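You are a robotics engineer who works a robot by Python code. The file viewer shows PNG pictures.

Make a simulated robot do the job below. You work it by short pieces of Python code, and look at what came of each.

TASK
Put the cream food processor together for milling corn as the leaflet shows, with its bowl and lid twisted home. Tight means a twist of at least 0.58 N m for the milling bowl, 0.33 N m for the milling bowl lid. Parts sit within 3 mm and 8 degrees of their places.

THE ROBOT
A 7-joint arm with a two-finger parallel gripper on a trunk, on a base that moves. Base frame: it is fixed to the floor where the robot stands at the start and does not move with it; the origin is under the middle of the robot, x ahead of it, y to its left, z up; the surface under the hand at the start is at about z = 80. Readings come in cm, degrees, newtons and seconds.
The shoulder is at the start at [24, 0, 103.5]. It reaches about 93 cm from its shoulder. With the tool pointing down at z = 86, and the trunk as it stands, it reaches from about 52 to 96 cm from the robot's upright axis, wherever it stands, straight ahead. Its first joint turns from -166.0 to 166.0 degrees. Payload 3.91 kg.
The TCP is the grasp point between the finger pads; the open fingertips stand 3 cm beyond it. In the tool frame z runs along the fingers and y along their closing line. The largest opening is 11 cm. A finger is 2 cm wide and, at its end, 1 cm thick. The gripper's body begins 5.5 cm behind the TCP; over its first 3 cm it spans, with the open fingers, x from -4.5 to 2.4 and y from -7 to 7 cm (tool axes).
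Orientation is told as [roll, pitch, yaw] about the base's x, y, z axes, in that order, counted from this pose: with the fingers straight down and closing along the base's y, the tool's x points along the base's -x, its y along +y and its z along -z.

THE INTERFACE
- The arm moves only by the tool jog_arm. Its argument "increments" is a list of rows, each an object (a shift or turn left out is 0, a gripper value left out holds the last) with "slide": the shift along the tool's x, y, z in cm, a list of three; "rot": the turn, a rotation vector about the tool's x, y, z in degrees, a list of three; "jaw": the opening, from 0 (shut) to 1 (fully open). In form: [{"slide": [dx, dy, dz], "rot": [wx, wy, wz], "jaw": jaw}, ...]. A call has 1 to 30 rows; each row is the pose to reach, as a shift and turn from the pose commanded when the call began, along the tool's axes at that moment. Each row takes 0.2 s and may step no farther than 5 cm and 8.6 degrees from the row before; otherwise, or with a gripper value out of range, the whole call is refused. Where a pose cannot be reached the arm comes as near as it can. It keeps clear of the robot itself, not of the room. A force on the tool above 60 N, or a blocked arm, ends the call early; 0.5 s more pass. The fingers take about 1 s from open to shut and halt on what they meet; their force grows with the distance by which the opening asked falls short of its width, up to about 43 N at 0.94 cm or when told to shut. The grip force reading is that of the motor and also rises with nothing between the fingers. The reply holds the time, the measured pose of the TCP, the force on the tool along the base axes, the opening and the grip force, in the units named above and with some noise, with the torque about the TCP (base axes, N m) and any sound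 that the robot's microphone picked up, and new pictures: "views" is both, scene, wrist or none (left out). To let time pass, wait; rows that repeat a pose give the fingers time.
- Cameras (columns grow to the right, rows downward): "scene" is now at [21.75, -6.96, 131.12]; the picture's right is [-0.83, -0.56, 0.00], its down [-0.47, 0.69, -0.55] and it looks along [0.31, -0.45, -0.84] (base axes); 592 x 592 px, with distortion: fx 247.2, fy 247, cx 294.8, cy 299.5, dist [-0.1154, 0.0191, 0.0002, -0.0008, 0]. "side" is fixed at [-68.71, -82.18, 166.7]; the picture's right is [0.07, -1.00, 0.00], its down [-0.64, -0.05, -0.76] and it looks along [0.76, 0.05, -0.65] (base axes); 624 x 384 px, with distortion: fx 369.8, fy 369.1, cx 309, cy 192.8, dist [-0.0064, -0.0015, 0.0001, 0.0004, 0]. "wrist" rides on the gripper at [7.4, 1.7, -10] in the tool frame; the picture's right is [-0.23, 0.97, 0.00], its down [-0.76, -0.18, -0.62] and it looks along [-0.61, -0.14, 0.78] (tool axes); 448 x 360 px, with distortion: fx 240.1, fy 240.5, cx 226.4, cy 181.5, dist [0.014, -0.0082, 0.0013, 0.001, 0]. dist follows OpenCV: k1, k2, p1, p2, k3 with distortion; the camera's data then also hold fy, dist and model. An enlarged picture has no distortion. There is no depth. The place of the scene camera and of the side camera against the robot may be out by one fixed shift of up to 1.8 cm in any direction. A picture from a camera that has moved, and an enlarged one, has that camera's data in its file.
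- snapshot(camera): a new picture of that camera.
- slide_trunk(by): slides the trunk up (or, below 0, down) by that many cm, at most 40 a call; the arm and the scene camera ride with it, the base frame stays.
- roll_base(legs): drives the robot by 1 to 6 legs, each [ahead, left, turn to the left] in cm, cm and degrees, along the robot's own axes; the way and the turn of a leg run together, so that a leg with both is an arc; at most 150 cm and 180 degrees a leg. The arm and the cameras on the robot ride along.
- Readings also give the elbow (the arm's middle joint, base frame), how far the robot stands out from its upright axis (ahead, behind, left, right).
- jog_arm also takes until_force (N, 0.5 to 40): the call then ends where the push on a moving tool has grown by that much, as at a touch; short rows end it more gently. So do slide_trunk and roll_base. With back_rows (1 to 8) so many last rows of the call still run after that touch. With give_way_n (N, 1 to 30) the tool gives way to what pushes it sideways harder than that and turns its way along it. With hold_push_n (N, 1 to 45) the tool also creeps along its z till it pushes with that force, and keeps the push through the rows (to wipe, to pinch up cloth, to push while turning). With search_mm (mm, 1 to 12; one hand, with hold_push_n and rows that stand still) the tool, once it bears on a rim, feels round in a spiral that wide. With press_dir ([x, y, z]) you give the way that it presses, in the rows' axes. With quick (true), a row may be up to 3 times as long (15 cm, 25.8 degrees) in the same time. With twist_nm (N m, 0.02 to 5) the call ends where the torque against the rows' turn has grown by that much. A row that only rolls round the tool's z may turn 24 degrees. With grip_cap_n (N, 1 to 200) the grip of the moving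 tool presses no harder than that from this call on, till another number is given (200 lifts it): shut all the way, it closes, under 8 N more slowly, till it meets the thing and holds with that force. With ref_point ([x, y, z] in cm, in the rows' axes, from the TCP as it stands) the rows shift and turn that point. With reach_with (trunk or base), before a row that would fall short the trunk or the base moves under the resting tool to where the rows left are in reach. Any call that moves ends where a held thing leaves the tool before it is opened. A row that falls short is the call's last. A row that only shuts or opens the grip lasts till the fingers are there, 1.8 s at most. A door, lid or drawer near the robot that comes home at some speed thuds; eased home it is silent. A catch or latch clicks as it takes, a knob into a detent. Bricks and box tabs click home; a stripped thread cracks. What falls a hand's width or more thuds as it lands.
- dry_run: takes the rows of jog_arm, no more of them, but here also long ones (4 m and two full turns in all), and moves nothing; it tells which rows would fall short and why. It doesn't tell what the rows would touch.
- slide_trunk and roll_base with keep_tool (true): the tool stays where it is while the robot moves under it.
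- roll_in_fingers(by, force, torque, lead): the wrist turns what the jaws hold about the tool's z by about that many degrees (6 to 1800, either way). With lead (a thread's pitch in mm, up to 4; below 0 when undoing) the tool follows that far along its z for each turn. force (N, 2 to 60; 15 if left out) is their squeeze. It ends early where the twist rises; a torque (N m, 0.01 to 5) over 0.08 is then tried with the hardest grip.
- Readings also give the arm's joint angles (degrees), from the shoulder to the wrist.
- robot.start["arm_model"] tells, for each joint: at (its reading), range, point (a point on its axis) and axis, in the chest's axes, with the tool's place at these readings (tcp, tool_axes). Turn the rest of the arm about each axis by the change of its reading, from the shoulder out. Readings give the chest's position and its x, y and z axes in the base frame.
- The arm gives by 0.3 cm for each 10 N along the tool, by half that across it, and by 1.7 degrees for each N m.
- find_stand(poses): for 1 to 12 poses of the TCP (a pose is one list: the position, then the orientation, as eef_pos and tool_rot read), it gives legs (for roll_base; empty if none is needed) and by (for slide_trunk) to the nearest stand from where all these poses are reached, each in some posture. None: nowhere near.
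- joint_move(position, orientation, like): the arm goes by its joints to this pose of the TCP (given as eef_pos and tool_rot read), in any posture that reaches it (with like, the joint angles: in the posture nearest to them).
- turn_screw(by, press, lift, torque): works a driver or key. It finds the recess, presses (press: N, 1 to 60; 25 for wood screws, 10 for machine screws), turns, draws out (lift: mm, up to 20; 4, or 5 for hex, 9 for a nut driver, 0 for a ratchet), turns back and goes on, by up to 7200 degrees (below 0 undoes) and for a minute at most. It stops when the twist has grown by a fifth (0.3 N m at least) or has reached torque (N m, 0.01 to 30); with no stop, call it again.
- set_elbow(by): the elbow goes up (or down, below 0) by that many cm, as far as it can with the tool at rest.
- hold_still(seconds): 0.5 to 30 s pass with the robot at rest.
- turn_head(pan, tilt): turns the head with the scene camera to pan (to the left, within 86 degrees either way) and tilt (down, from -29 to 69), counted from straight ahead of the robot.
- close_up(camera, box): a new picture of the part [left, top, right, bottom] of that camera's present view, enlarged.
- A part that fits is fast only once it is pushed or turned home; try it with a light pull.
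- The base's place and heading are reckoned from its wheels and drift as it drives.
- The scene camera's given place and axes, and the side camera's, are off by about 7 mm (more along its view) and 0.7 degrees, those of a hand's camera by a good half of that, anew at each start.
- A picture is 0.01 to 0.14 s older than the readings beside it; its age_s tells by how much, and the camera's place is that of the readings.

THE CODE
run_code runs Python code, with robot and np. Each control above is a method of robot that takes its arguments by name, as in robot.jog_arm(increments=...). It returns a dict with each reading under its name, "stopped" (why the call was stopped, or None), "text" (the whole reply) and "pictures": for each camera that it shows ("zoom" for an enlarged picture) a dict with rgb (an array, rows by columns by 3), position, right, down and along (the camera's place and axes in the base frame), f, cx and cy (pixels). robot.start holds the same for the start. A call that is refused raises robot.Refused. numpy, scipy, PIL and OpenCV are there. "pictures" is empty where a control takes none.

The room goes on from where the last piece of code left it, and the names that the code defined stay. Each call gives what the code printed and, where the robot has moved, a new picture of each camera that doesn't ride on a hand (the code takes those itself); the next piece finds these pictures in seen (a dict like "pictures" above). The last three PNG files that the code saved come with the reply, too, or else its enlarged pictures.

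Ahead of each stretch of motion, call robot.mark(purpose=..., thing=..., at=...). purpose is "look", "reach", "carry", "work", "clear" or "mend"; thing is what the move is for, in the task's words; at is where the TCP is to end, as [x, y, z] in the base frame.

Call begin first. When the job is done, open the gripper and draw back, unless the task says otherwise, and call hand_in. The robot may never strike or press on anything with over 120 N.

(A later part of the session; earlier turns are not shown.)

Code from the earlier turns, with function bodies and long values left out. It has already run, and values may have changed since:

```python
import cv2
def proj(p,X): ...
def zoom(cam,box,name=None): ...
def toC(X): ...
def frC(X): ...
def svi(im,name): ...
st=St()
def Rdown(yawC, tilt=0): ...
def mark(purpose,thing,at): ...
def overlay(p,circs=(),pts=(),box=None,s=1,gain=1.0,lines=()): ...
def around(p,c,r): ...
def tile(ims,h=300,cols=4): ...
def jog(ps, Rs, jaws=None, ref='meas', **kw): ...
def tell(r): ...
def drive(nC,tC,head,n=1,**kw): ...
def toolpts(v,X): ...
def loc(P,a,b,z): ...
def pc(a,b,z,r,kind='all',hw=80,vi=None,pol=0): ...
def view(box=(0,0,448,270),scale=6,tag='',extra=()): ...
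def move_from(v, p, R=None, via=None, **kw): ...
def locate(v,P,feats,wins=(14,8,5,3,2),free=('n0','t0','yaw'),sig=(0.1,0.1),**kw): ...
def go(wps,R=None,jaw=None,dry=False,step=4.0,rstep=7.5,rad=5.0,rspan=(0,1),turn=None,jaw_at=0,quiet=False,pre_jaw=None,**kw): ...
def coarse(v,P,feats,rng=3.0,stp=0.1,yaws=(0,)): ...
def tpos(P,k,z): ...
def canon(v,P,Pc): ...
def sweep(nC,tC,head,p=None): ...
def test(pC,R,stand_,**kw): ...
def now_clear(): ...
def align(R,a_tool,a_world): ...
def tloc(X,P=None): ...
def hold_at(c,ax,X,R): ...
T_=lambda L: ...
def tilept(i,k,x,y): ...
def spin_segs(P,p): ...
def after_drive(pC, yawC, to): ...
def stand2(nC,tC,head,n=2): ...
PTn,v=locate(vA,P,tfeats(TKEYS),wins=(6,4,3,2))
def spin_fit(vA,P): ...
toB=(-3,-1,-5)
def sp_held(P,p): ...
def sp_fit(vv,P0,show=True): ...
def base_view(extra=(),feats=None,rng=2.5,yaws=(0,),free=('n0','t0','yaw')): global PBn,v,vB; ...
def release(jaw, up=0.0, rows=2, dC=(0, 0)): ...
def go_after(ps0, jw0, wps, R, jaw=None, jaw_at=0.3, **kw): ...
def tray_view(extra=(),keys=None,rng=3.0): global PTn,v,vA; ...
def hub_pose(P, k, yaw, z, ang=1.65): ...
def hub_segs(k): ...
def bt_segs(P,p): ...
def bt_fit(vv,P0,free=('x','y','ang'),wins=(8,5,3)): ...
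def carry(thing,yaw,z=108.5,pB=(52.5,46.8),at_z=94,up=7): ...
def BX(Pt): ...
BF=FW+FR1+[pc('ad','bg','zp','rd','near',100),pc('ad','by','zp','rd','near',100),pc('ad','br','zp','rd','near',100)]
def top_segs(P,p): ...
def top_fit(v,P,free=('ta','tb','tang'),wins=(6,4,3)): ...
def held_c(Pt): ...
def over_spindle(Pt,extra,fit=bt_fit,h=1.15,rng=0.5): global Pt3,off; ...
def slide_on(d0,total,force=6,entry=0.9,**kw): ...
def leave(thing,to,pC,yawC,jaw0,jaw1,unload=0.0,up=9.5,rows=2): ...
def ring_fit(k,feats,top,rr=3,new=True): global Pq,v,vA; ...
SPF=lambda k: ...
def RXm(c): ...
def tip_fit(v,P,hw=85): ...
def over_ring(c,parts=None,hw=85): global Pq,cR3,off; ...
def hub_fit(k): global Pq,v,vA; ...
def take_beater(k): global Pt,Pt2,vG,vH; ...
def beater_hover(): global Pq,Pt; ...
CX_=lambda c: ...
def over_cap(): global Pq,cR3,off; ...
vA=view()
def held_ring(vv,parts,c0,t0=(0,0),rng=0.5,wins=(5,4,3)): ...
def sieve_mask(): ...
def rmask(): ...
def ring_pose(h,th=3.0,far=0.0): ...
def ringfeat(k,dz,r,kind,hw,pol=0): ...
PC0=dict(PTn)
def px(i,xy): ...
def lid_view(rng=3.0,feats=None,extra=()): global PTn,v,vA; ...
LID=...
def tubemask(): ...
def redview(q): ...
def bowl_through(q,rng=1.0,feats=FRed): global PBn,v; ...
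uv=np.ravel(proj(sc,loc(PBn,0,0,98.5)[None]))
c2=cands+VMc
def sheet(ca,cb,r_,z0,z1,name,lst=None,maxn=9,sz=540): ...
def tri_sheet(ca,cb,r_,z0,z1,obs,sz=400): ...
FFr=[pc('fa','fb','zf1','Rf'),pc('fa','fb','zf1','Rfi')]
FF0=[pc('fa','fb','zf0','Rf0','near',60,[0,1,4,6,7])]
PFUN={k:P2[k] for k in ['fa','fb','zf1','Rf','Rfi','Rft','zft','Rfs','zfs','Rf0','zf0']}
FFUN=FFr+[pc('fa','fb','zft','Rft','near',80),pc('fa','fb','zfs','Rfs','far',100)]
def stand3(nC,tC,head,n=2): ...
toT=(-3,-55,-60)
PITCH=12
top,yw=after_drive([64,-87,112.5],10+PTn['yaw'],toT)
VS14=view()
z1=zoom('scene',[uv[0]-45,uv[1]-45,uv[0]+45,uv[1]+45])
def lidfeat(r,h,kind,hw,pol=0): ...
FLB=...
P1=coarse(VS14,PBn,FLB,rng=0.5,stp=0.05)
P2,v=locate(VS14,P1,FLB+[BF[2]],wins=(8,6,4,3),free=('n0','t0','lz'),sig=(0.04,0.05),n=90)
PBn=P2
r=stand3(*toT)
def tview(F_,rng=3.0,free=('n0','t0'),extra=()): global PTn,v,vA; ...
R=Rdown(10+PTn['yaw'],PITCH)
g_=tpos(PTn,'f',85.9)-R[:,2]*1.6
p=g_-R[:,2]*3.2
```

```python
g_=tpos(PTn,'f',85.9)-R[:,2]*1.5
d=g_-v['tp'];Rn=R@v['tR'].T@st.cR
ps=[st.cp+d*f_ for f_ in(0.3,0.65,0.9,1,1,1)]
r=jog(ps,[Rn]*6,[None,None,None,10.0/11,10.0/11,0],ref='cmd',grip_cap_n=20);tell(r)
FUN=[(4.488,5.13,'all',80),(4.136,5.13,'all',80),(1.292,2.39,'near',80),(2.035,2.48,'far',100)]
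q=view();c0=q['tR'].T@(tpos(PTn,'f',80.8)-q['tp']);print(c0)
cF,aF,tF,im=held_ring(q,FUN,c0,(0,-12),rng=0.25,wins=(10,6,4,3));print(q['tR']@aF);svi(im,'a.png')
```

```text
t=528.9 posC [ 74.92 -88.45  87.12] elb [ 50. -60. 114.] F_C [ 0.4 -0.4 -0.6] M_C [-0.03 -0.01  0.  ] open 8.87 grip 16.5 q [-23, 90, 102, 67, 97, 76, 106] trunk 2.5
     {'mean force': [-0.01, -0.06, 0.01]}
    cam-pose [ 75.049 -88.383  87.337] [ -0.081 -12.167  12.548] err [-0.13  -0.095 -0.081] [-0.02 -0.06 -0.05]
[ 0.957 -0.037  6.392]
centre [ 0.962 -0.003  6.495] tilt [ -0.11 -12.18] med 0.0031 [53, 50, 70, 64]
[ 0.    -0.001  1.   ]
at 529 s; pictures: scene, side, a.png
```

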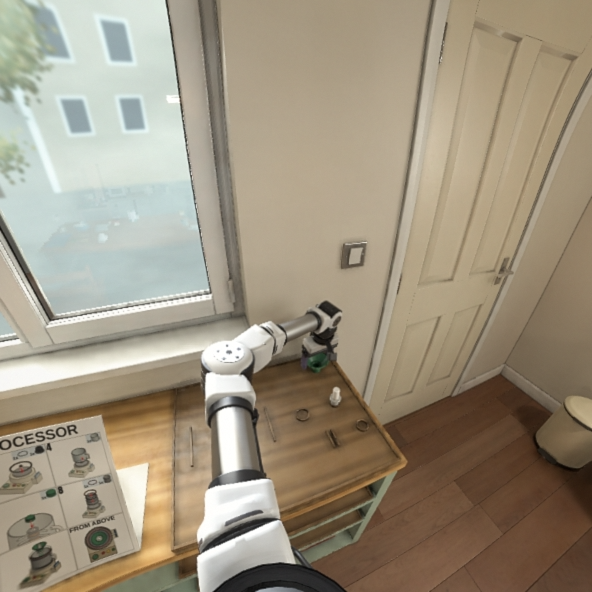

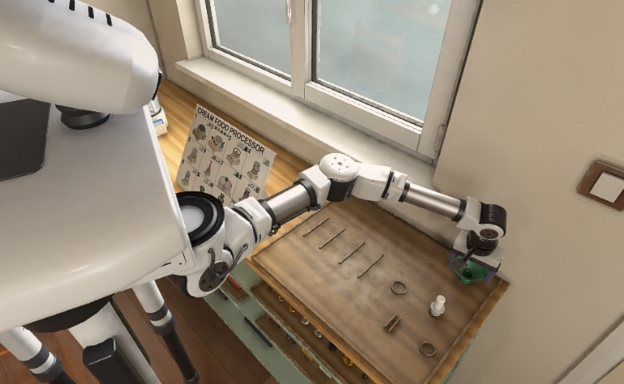

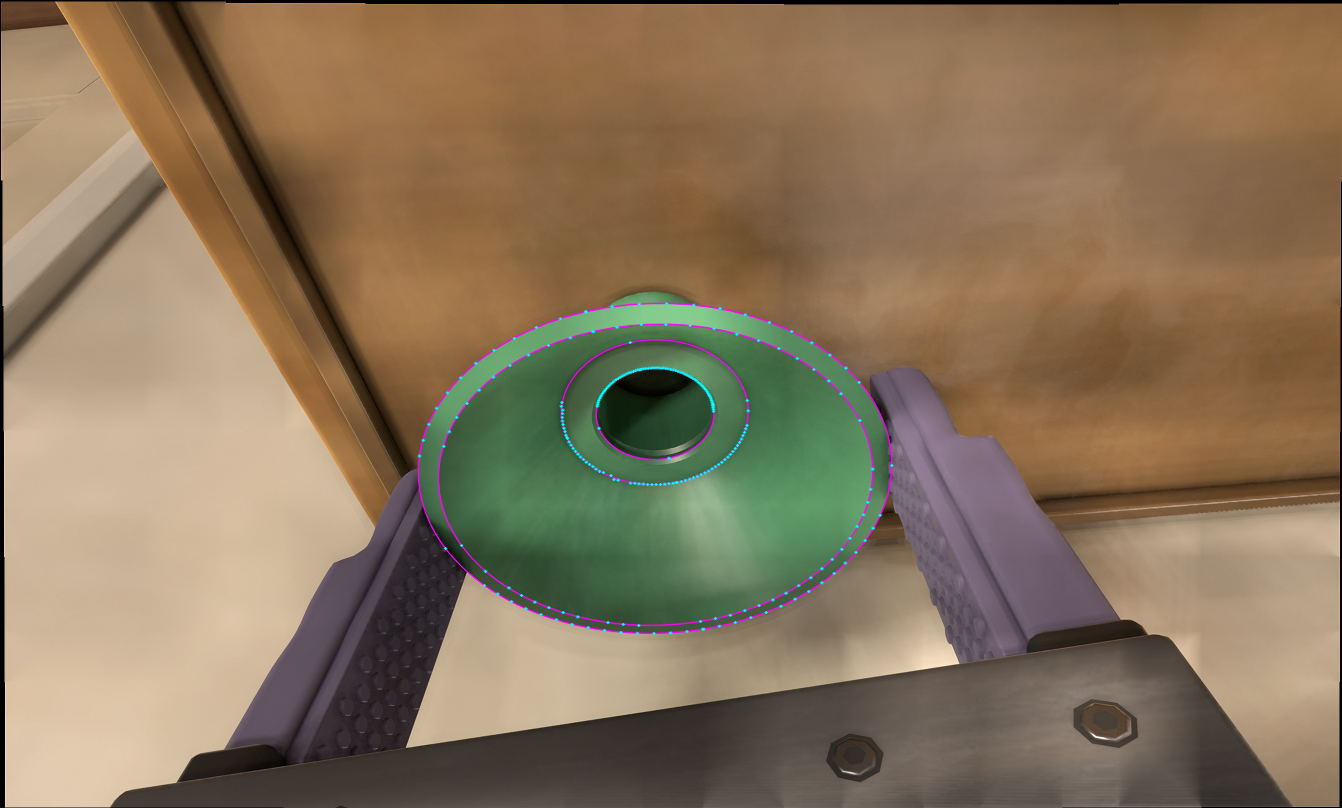

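```python
cB=tloc(loc(PBn,0,0,0))[:2]+[55,-72];print(cB)
top,yw=after_drive([cB[0]-0.3,cB[1]-0.4,115.5],62+PTn['yaw'],toB);print(toC(top),yw)
mark('carry','funnel',loc(PBn,0,0,107.5))
r=go([st.cp+[0,0,3],st.cp+frC([-3,1,13]),top],Rdown(yw,PITCH),rspan=(0.25,1),step=3.5,rad=2.5);sweep(*toB)
q=view();cF,aF,tF,im=held_ring(q,FUN,cF,tF,rng=0.1,wins=(8,5,4,3));print(q['tR']@aF);svi(im,'a.png')
```

```text
[53.707 46.864]
[ 62.597 -70.884 115.5  ] 9.599999999999998
t=531.8 posC [ 62.34 -70.99 115.3 ] elb [ 40. -41. 129.] F_C [ 0.2 -0.1 -1.2] M_C [ 0.    0.01 -0.01] open 8.87 grip 17.0 q [-59, 112, 75, 103, 76, 95, 108] trunk 2.5
    cam-pose [ 62.375 -70.959 115.325] [ -0.062 -11.793   9.677] err [-0.221 -0.075 -0.175] [0.06 0.21 0.06]
swing: max n 75.5, nearest to leaflet top 11.8, end [51.5 48.7]
centre [ 0.967 -0.004  6.488] tilt [ -0.11 -12.21] med 0.0032 [53, 57, 70, 70]
[ 0.006 -0.005  1.   ]
at 532 s; pictures: scene, side, a.png
```

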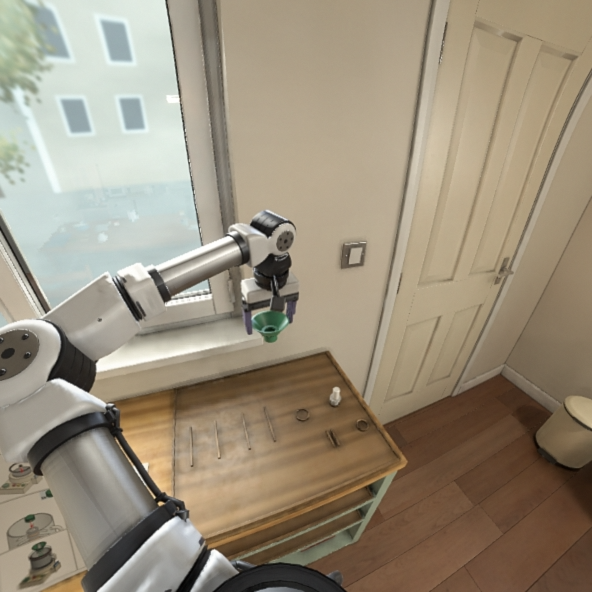

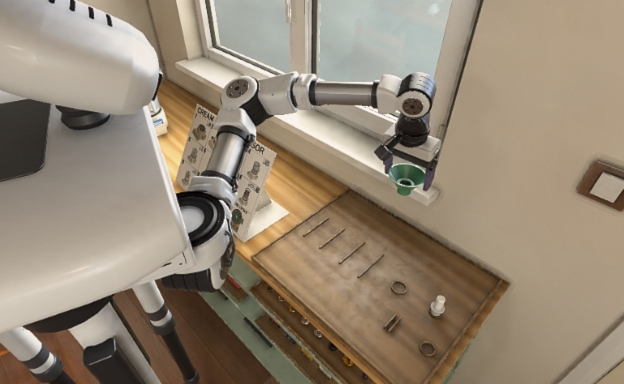

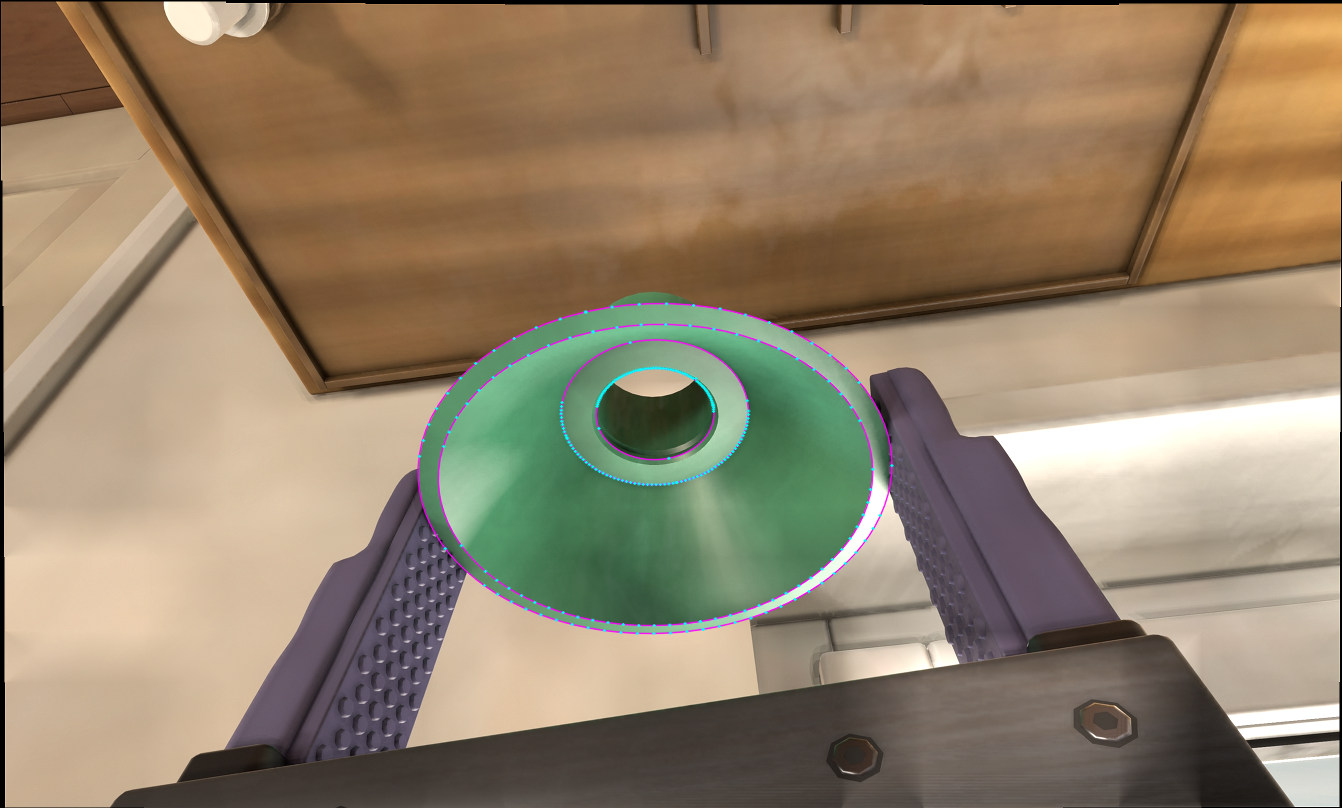

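```python
r=stand3(*toB)
def conepts(c,ax,prof):
    A=align(np.eye(3),np.array([0,0,1.]),np.asarray(ax))
    return np.vstack([c+np.asarray(ax)*h+np.stack([r_*np.cos(np.radians(np.arange(0,360,15))),r_*np.sin(np.radians(np.arange(0,360,15))),np.zeros(24)],1)@A.T for r_,h in prof])
def fmask(): return [conepts(cF,aF,[(4.55,5.13),(2.4,2.2)]),conepts(cF,aF,[(1.68,0),(1.68,2.3)])]
im=base_view(extra=fmask(),feats=FLB,rng=2.5,free=('n0','t0'));svi(im,'a.png');print(toC(toolpts(v,cF)))
```

```text
t=536.5 posC [ 43.13  49.74 115.38] elb [  6.  48. 129.] F_C [-0.1  0.6  0.1] M_C [-0.06 -0.05  0.01] open 8.87 grip 16.6 q [-59, 112, 75, 103, 76, 95, 108] trunk 2.6
    cam-pose [ 43.118  49.624 115.314] [  0.223 -11.773  64.455] err [-0.067 -0.224 -0.175] [-0.14  0.17  0.07]
baseC [-10.566  -0.137] -2.5
None stops 1
coarse [ 3.33 -0.9   0.3   0.  ]
{'n0': 43.093, 't0': 50.026} 
D [[0.0, 0.0, -0.01, 0.03, 0.01, -0.0]] G [] mount  med 0.0071 272
[ 43.266  50.022 108.778]
at 536 s; pictures: scene, side, a.png
```

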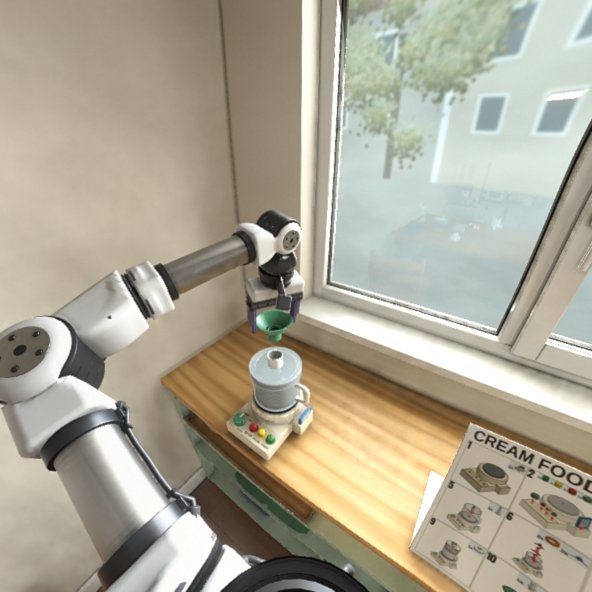

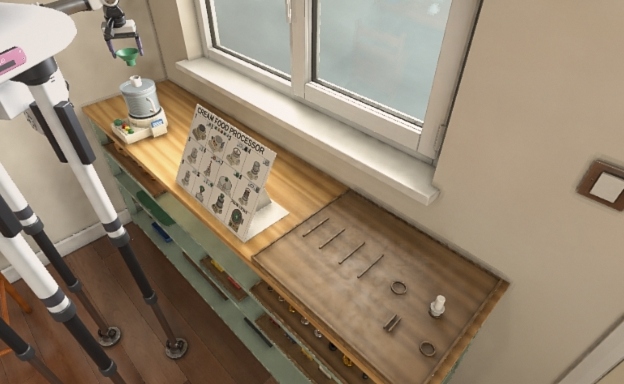

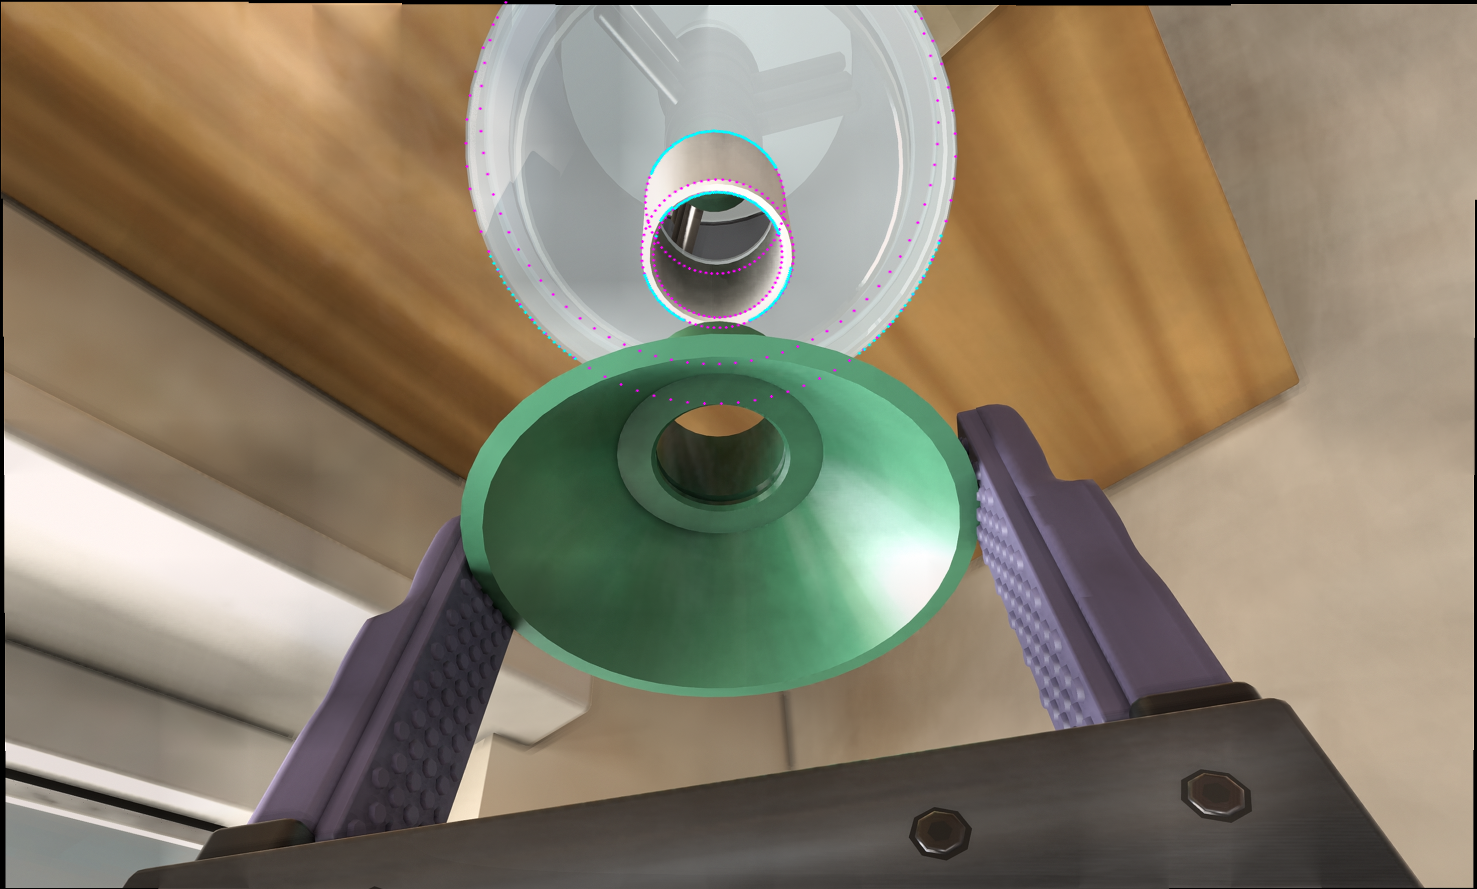

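```python
ZT=PBn['lz']+5.72
p,R=hold_at(cF,aF,loc(PBn,0,0,ZT+0.7),v['tR'])
move_from(v,p,R,step=1.3)
q=view();cF,aF,tF,im=held_ring(q,FUN,cF,tF,rng=0.0,wins=(5,4,3))
FLB2=[lidfeat(LID[1][0],LID[1][1],'near',70),lidfeat(LID[2][0],LID[2][1],'near',70),lidfeat(LID[3][0],LID[3][1],'far',125)]
im=base_view(extra=fmask(),feats=FLB2,rng=0.4,free=('n0','t0'));svi(im,'a.png');print('foot',toC(toolpts(v,cF)),v['tR']@aF,ZT)
sc=robot.snapshot(camera='scene')['pictures']['scene'];uv=np.ravel(proj(sc,loc(PBn,0,0,103.5)[None]))
z1=zoom('scene',[uv[0]-40,uv[1]-45,uv[0]+40,uv[1]+35]);svi(cv2.resize(z1['rgb'].astype(np.uint8),None,fx=1.6,fy=1.6,interpolation=cv2.INTER_CUBIC),'b.png')
```

```text
t=538.5 posC [ 43.05  49.53 110.61] elb [  5.  49. 126.] F_C [0.2 0.7 0.4] M_C [0.   0.01 0.01] open 8.87 grip 16.4 q [-60, 109, 79, 107, 80, 91, 106] trunk 2.6
    cam-pose [ 43.054  49.76  110.658] [  0.011 -12.313  64.508] err [ 0.1   -0.066 -0.095] [0.04 0.12 0.07]
centre [ 0.971 -0.004  6.482] tilt [ -0.1  -12.23] med 0.0034 [53, 57, 65, 65]
coarse [ 3.89 -0.   -0.    0.  ]
{'n0': 43.112, 't0': 50.079} 
D [[0.0, 0.0, -0.02, 0.02, 0.02, -0.0]] G [] mount  med 0.0069 220
foot [ 43.237  50.057 104.081] [-0.    -0.003  1.   ] 103.34601910576947
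at 539 s; pictures: scene, side, a.png, b.png
```

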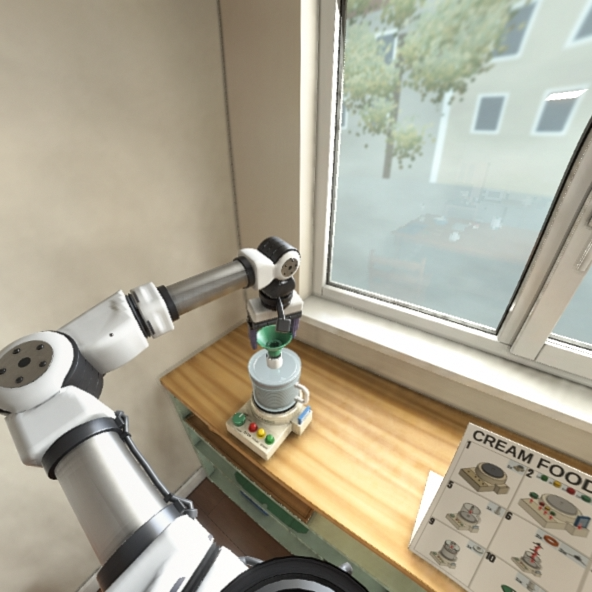

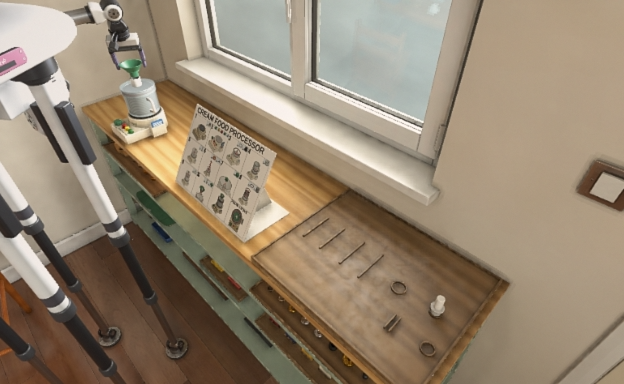

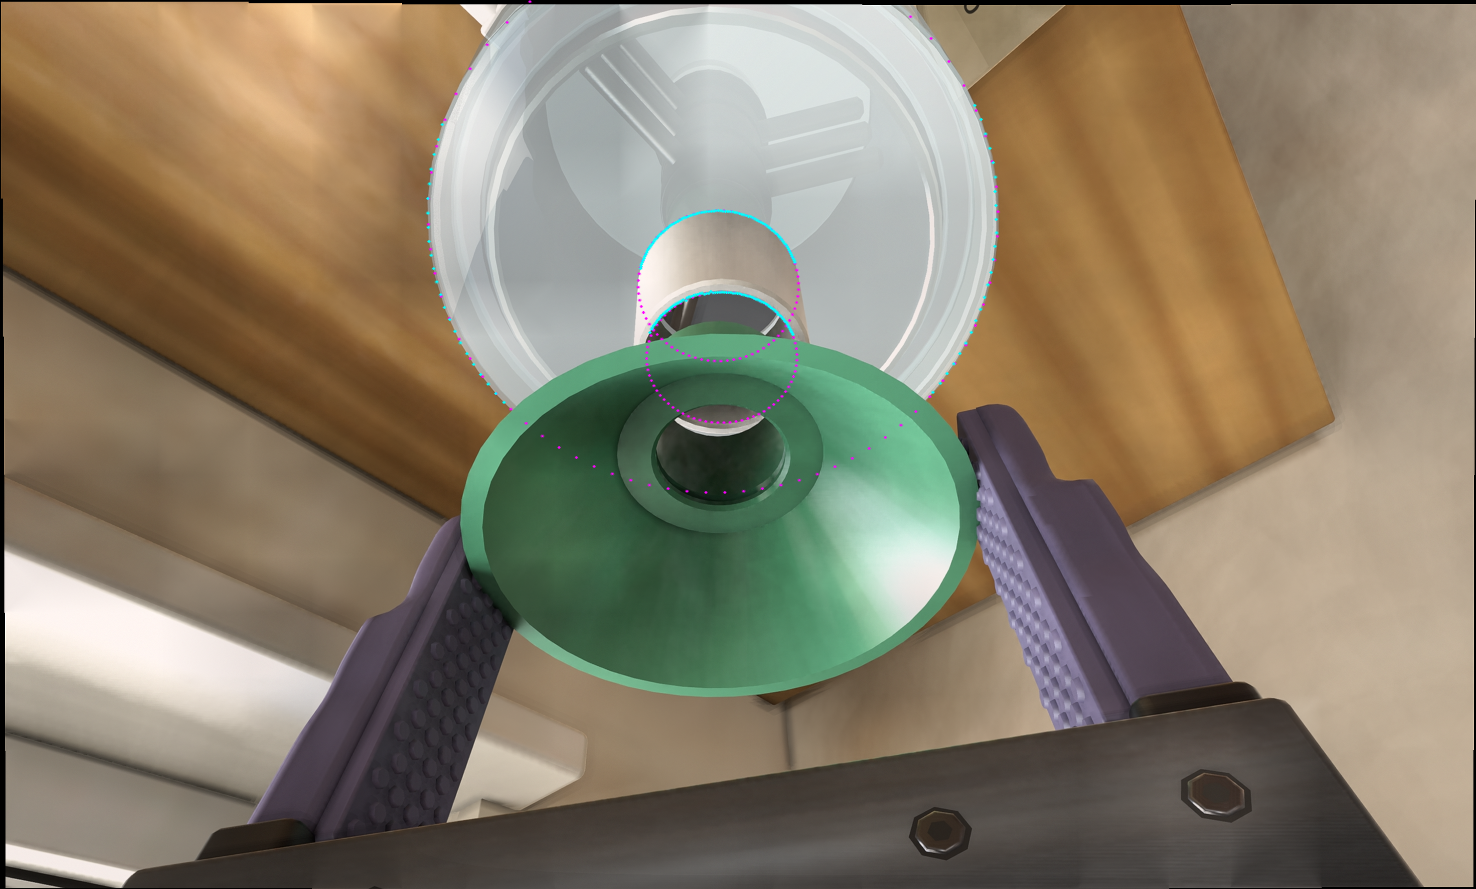

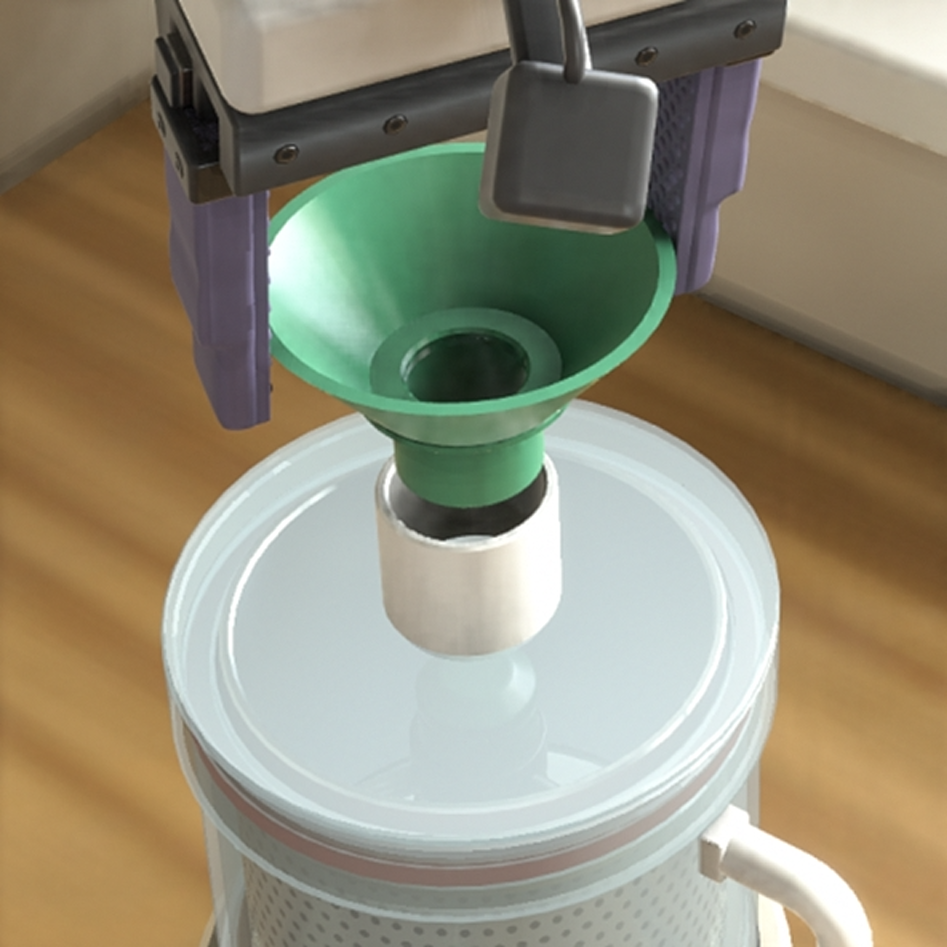

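```python
d=loc(PBn,0,0,0)-toolpts(v,cF);d[2]=0
zs=[0.1,0.3,0.5,0.65,0.8,0.95,1.15,1.5,1.9,2.25]+list(2.25+np.arange(1,9)*0.15)
ps=[st.cp+d+[0,0,-z] for z in zs]
r=jog(ps,[st.cR]*len(ps),ref='cmd',until_force=6);tell(r);print(r.get('heard'))
q=view();cF2,aF2,tF2,im=held_ring(q,FUN,cF,tF,rng=0.16,wins=(8,5,4,3))
im=base_view(extra=fmask(),feats=FLB2[1:],rng=0.3,free=('n0','t0'));svi(im,'a.png');print('foot',toC(toolpts(v,cF2)),v['tR']@aF2,ZT)
z1=zoom('scene',[uv[0]-40,uv[1]-45,uv[0]+40,uv[1]+35]);svi(cv2.resize(z1['rgb'].astype(np.uint8),None,fx=1.6,fy=1.6,interpolation=cv2.INTER_CUBIC),'b.png')
```

```text
t=542.6 posC [ 42.77  49.59 107.68] elb [  5.  49. 125.] F_C [ 1.2 -0.4  0.5] M_C [-0.   -0.07  0.03] open 8.87 grip 16.3 q [-61, 107, 81, 109, 83, 89, 105] trunk 2.6
   STOP: stopped in row 18: the force on the tool changed by as much as was asked; the commanded pose now lies on the row's line, as far along as the tool got {}
    cam-pose [ 42.909  49.722 107.669] [  0.031 -12.323  64.601] err [0. 0. 0.] [0. 0. 0.]
None
centre [ 0.988 -0.004  6.482] tilt [ -0.12 -12.46] med 0.0032 [53, 54, 63, 65]
coarse [ 2.85  0.   -0.1   0.  ]
{'n0': 43.11, 't0': 50.053} 
D [[0.0, -0.0, 0.06, -0.0, -0.0, -0.0]] G [] mount  med 0.0036 128
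foot [ 43.034  50.047 101.189] [ 0.003 -0.001  1.   ] 103.34601910576947
at 543 s; pictures: scene, side, a.png, b.png
```

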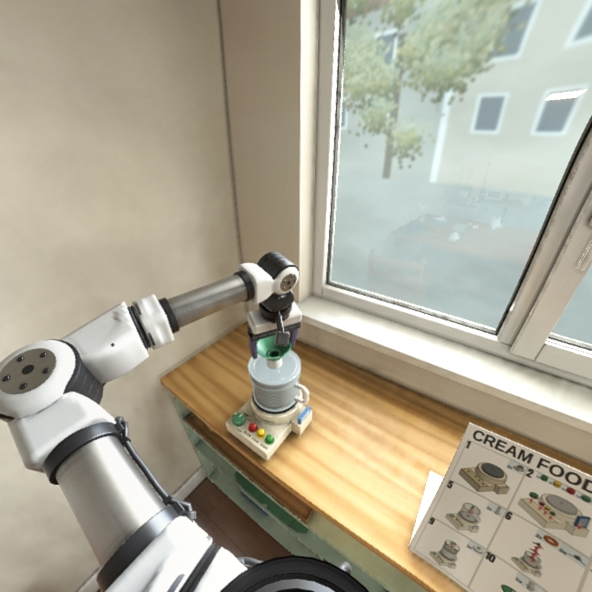

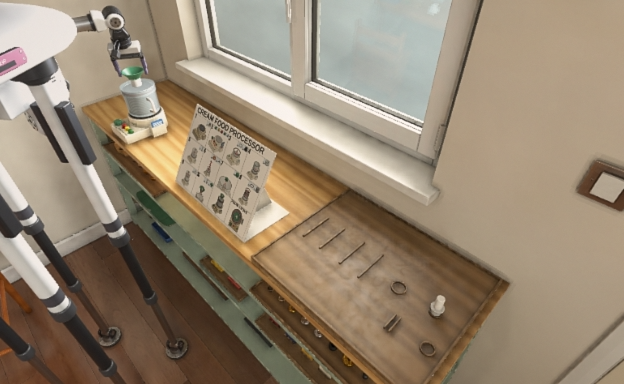

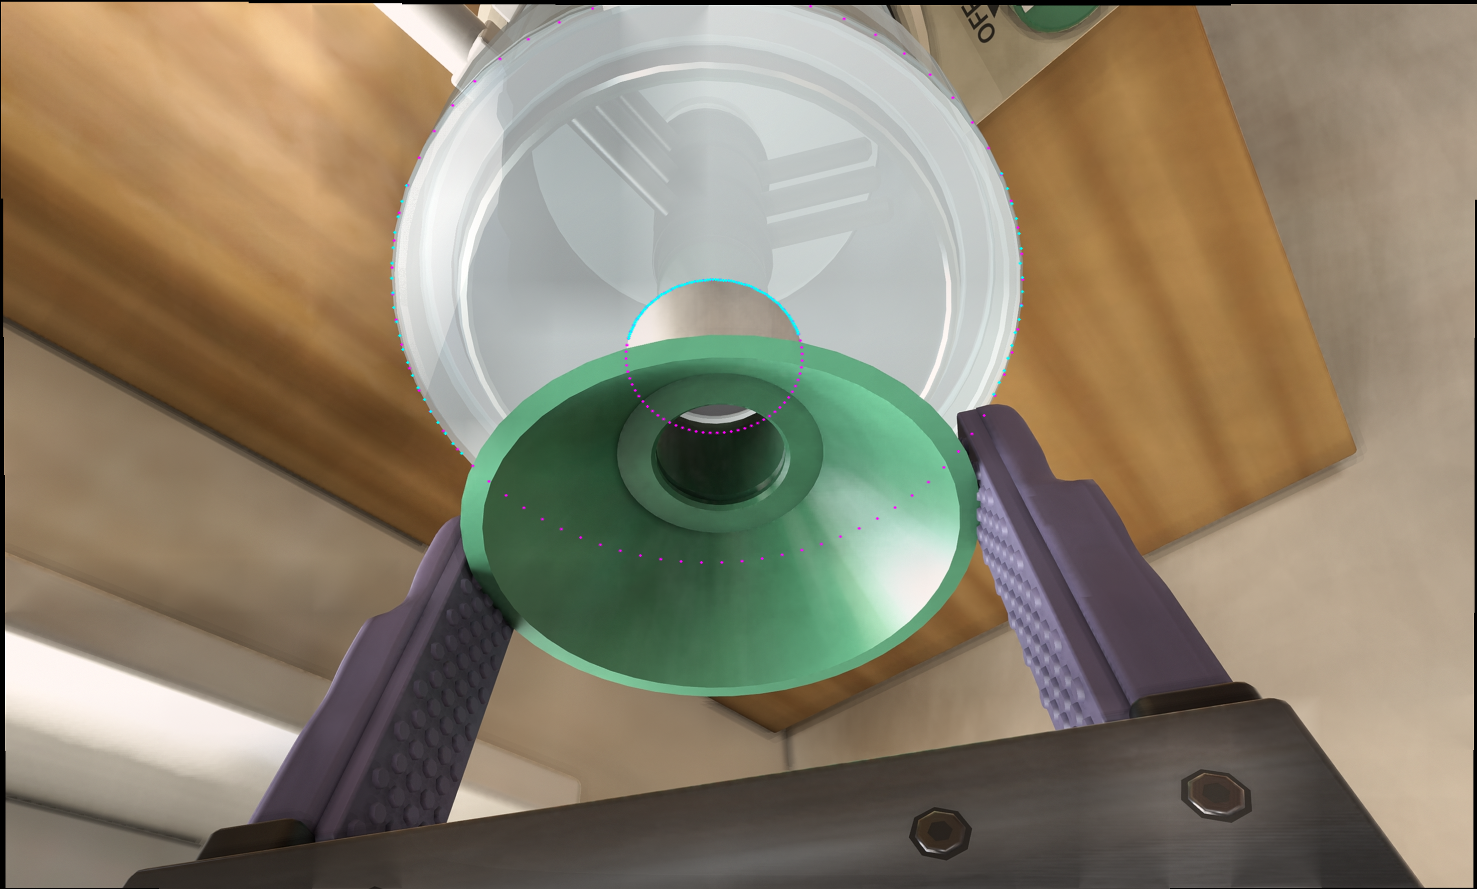

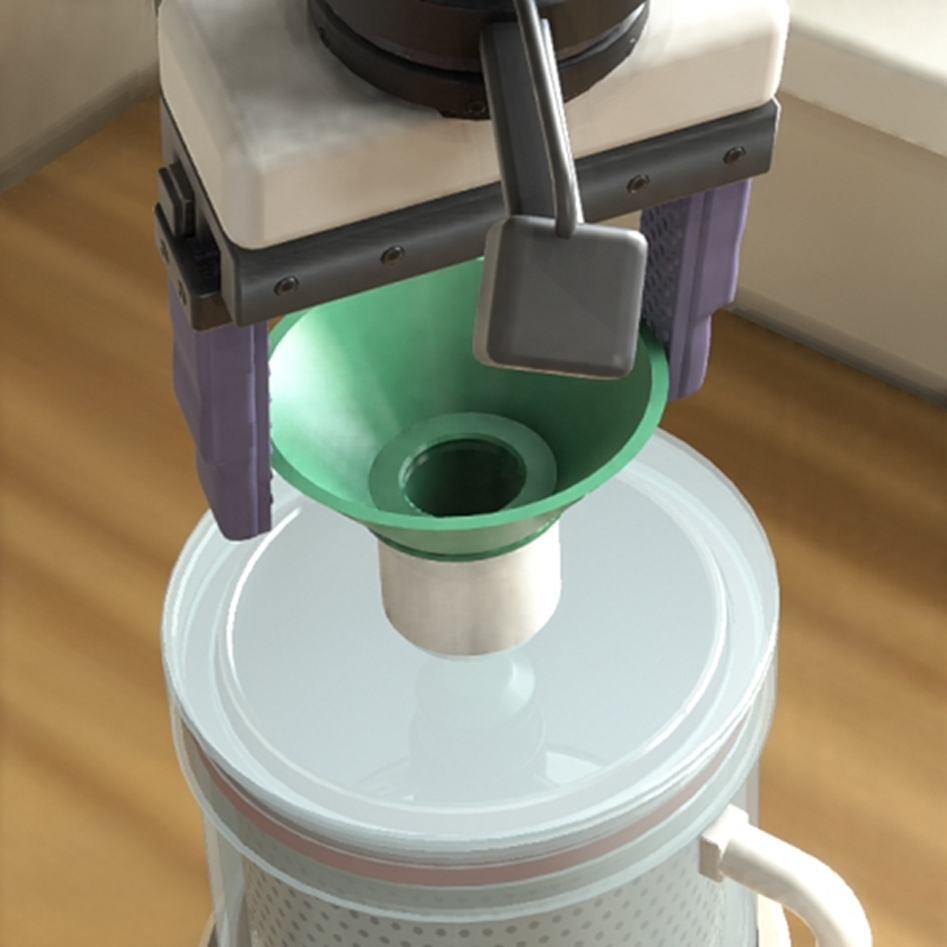

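```python
P=dict(PC0);P.update(PFUN);P.update(Rsh=2.3,zsh=82.95)
FSH=[pc('fa','fb','zsh','Rsh','near',45)]
V2=[]
for i in (24,25):
    x=c2[i];Pl=coarse(x,P,FFr[:1]+FF0,rng=0.5,stp=0.04) if False else dict(P)
    Pl['n0']-=0.15;Pl['t0']+=0.2
    Pl,xx=locate(x,Pl,FFr+[pc('fa','fb','zf0','Rf0','near',60)],wins=(10,6,4,3),free=('n0','t0'),sig=(0.02,0.02));V2.append(canon(xx,Pl,P))
ims=[]
for x in V2:
    ims.append(overlay(x,[(loc(P,24.55,-20.35,z),r_) for z,r_ in((82.95,2.3),(80.88,1.6))],[],box=around(x,loc(P,24.55,-20.35,82.5),3),s=1.5))
svi(tile(ims,h=700,cols=2),'a.png')
z2=zoom('side',[118,62,158,102]);svi(cv2.resize(z2['rgb'].astype(np.uint8),None,fx=2,fy=2,interpolation=cv2.INTER_CUBIC),'b.png')
for s_ in [(-3,-55,-53),(-3,-55,-60),(-3,-55,-66)]:
    for pt in (0,12):
        test([64.4,-92.4,88],Rdown(20,pt),s_)
    top,yw=after_drive([59,-90,113],20+PTn['yaw'],s_);print('   pre-pose',toC(top),yw);sweep(*s_,p=top)
```

```text
{'n0': 54.949, 't0': -71.787} 
D [[-0.0, -0.0, 0.0, 0.0, 0.0, -0.0]] G [] mount  med 0.0467 76
{'n0': 55.194, 't0': -71.648} 
D [[-0.0, -0.0, -0.01, -0.01, 0.0, -0.0]] G [] mount  med 0.0072 72
(-3, -55, -53) q [-20, 90, 98, 92, 90, 82, 77] err 0.00 elbow [ 57. -57. 114.] {'upper': 13.7, 'fore': 14.7, 'hand': 46.2, 'cam': 50.7}
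(-3, -55, -53) q [-19, 91, 99, 97, 102, 85, 69] err 0.00 elbow [ 57. -58. 114.] {'upper': 14.6, 'fore': 15.6, 'hand': 47.1, 'cam': 51.4}
   pre-pose [ 55.67   25.268 113.   ] 70.5
swing: max n 72.2, nearest to leaflet top 7.4, end [ 60.3 -87.5]
(-3, -55, -60) q [-31, 90, 98, 95, 90, 82, 78] err 0.00 elbow [ 56. -58. 114.] {'upper': 14.0, 'fore': 15.0, 'hand': 46.2, 'cam': 50.7}
(-3, -55, -60) q [-30, 91, 99, 100, 102, 84, 70] err 0.00 elbow [ 56. -58. 114.] {'upper': 14.8, 'fore': 15.8, 'hand': 47.1, 'cam': 51.4}
   pre-pose [ 52.057  33.175 113.   ] 77.5
swing: max n 73.2, nearest to leaflet top 8.2, end [ 60.3 -87.5]
(-3, -55, -66) q [-40, 90, 99, 96, 90, 81, 81] err 0.00 elbow [ 54. -58. 114.] {'upper': 14.5, 'fore': 15.5, 'hand': 46.2, 'cam': 50.7}
(-3, -55, -66) q [-39, 91, 100, 102, 103, 84, 72] err 0.00 elbow [ 55. -59. 114.] {'upper': 15.1, 'fore': 16.1, 'hand': 47.1, 'cam': 51.4}
   pre-pose [ 48.213  39.559 113.   ] 83.5
swing: max n 73.9, nearest to leaflet top 8.6, end [ 60.3 -87.5]
at 543 s; pictures: a.png, b.png
```

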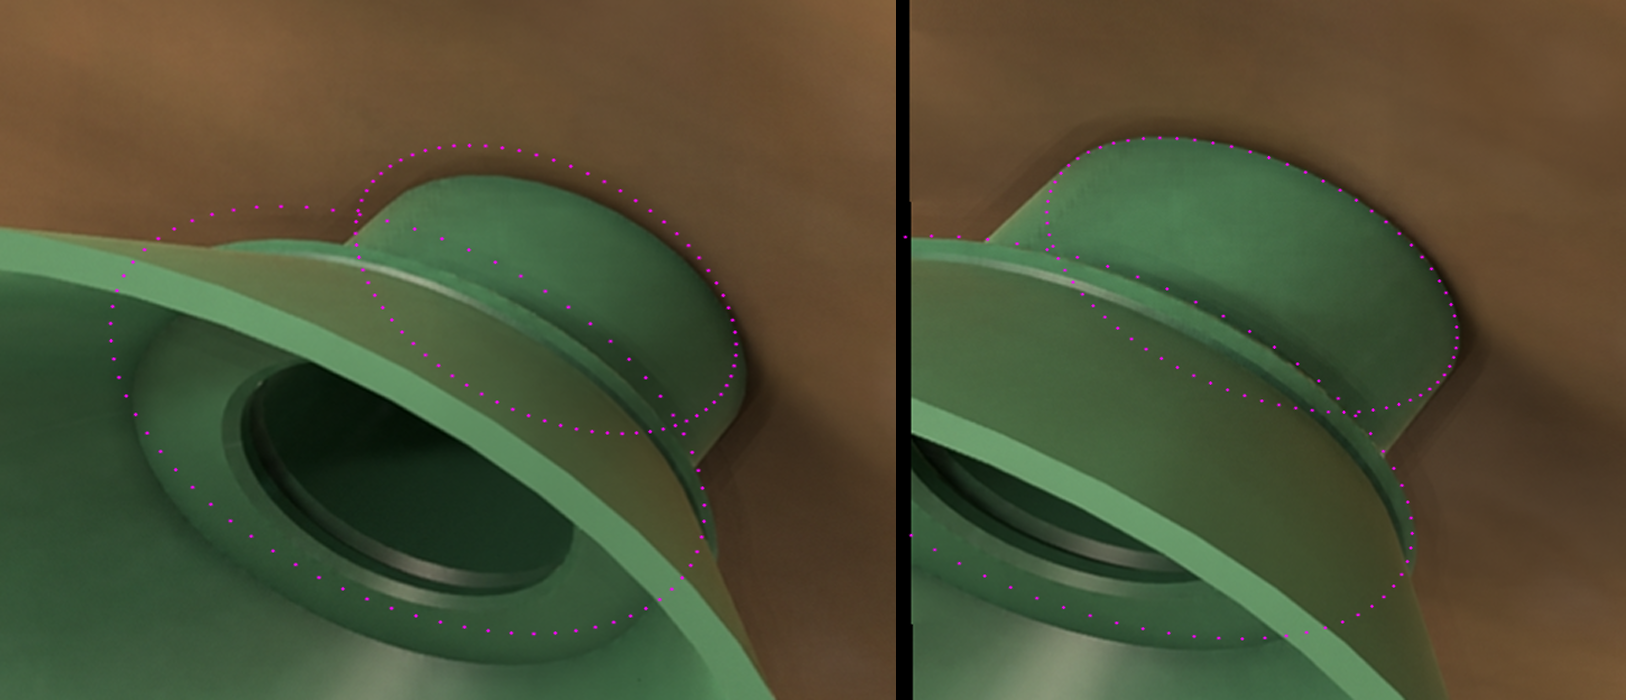

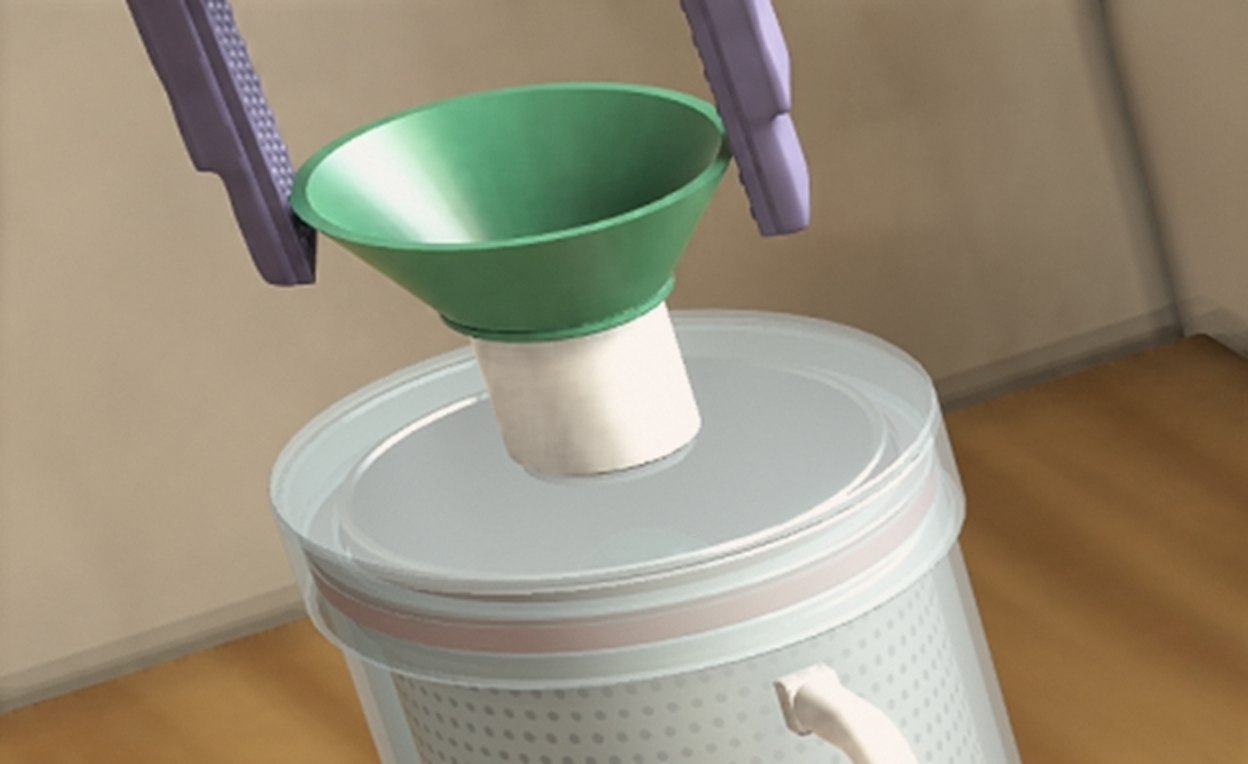

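```python
toT=(-3,-55,-66)
top,yw=after_drive([60,-91,113],15+PTn['yaw'],toT);print(toC(top),yw)
mark('clear','funnel',top)
p=st.cp.copy()
r=go_after([p,p,p],[1.0]*3,[p+[0,0,5.2],top],Rdown(yw),jaw=3.8,jaw_at=0.7,rspan=(0.35,1),rad=2,step=2.2);print(r.get('heard'))
VS15=view();svi(cv2.resize(VS15['rgb'].astype(np.uint8),None,fx=0.55,fy=0.55,interpolation=cv2.INTER_AREA),'a.png');sweep(*toT)
```

```text
[ 49.554  40.008 113.   ] 78.5
t=545.7 posC [ 49.36  40.05 113.08] elb [ 14.  48. 128.] F_C [-0.9  0.3  0.2] M_C [ 0.01 -0.01 -0.01] open 9.79 grip 0.0 q [-45, 112, 79, 98, 67, 96, 84] trunk 2.6
    cam-pose [ 49.276  40.235 113.156] [-0.161  0.071 78.564] err [-0.278  0.227  0.156] [-0.17 -0.04  0.06]
None
swing: max n 75.3, nearest to leaflet top 10.0, end [ 61.4 -88.5]
at 548 s; pictures: scene, side, a.png
```

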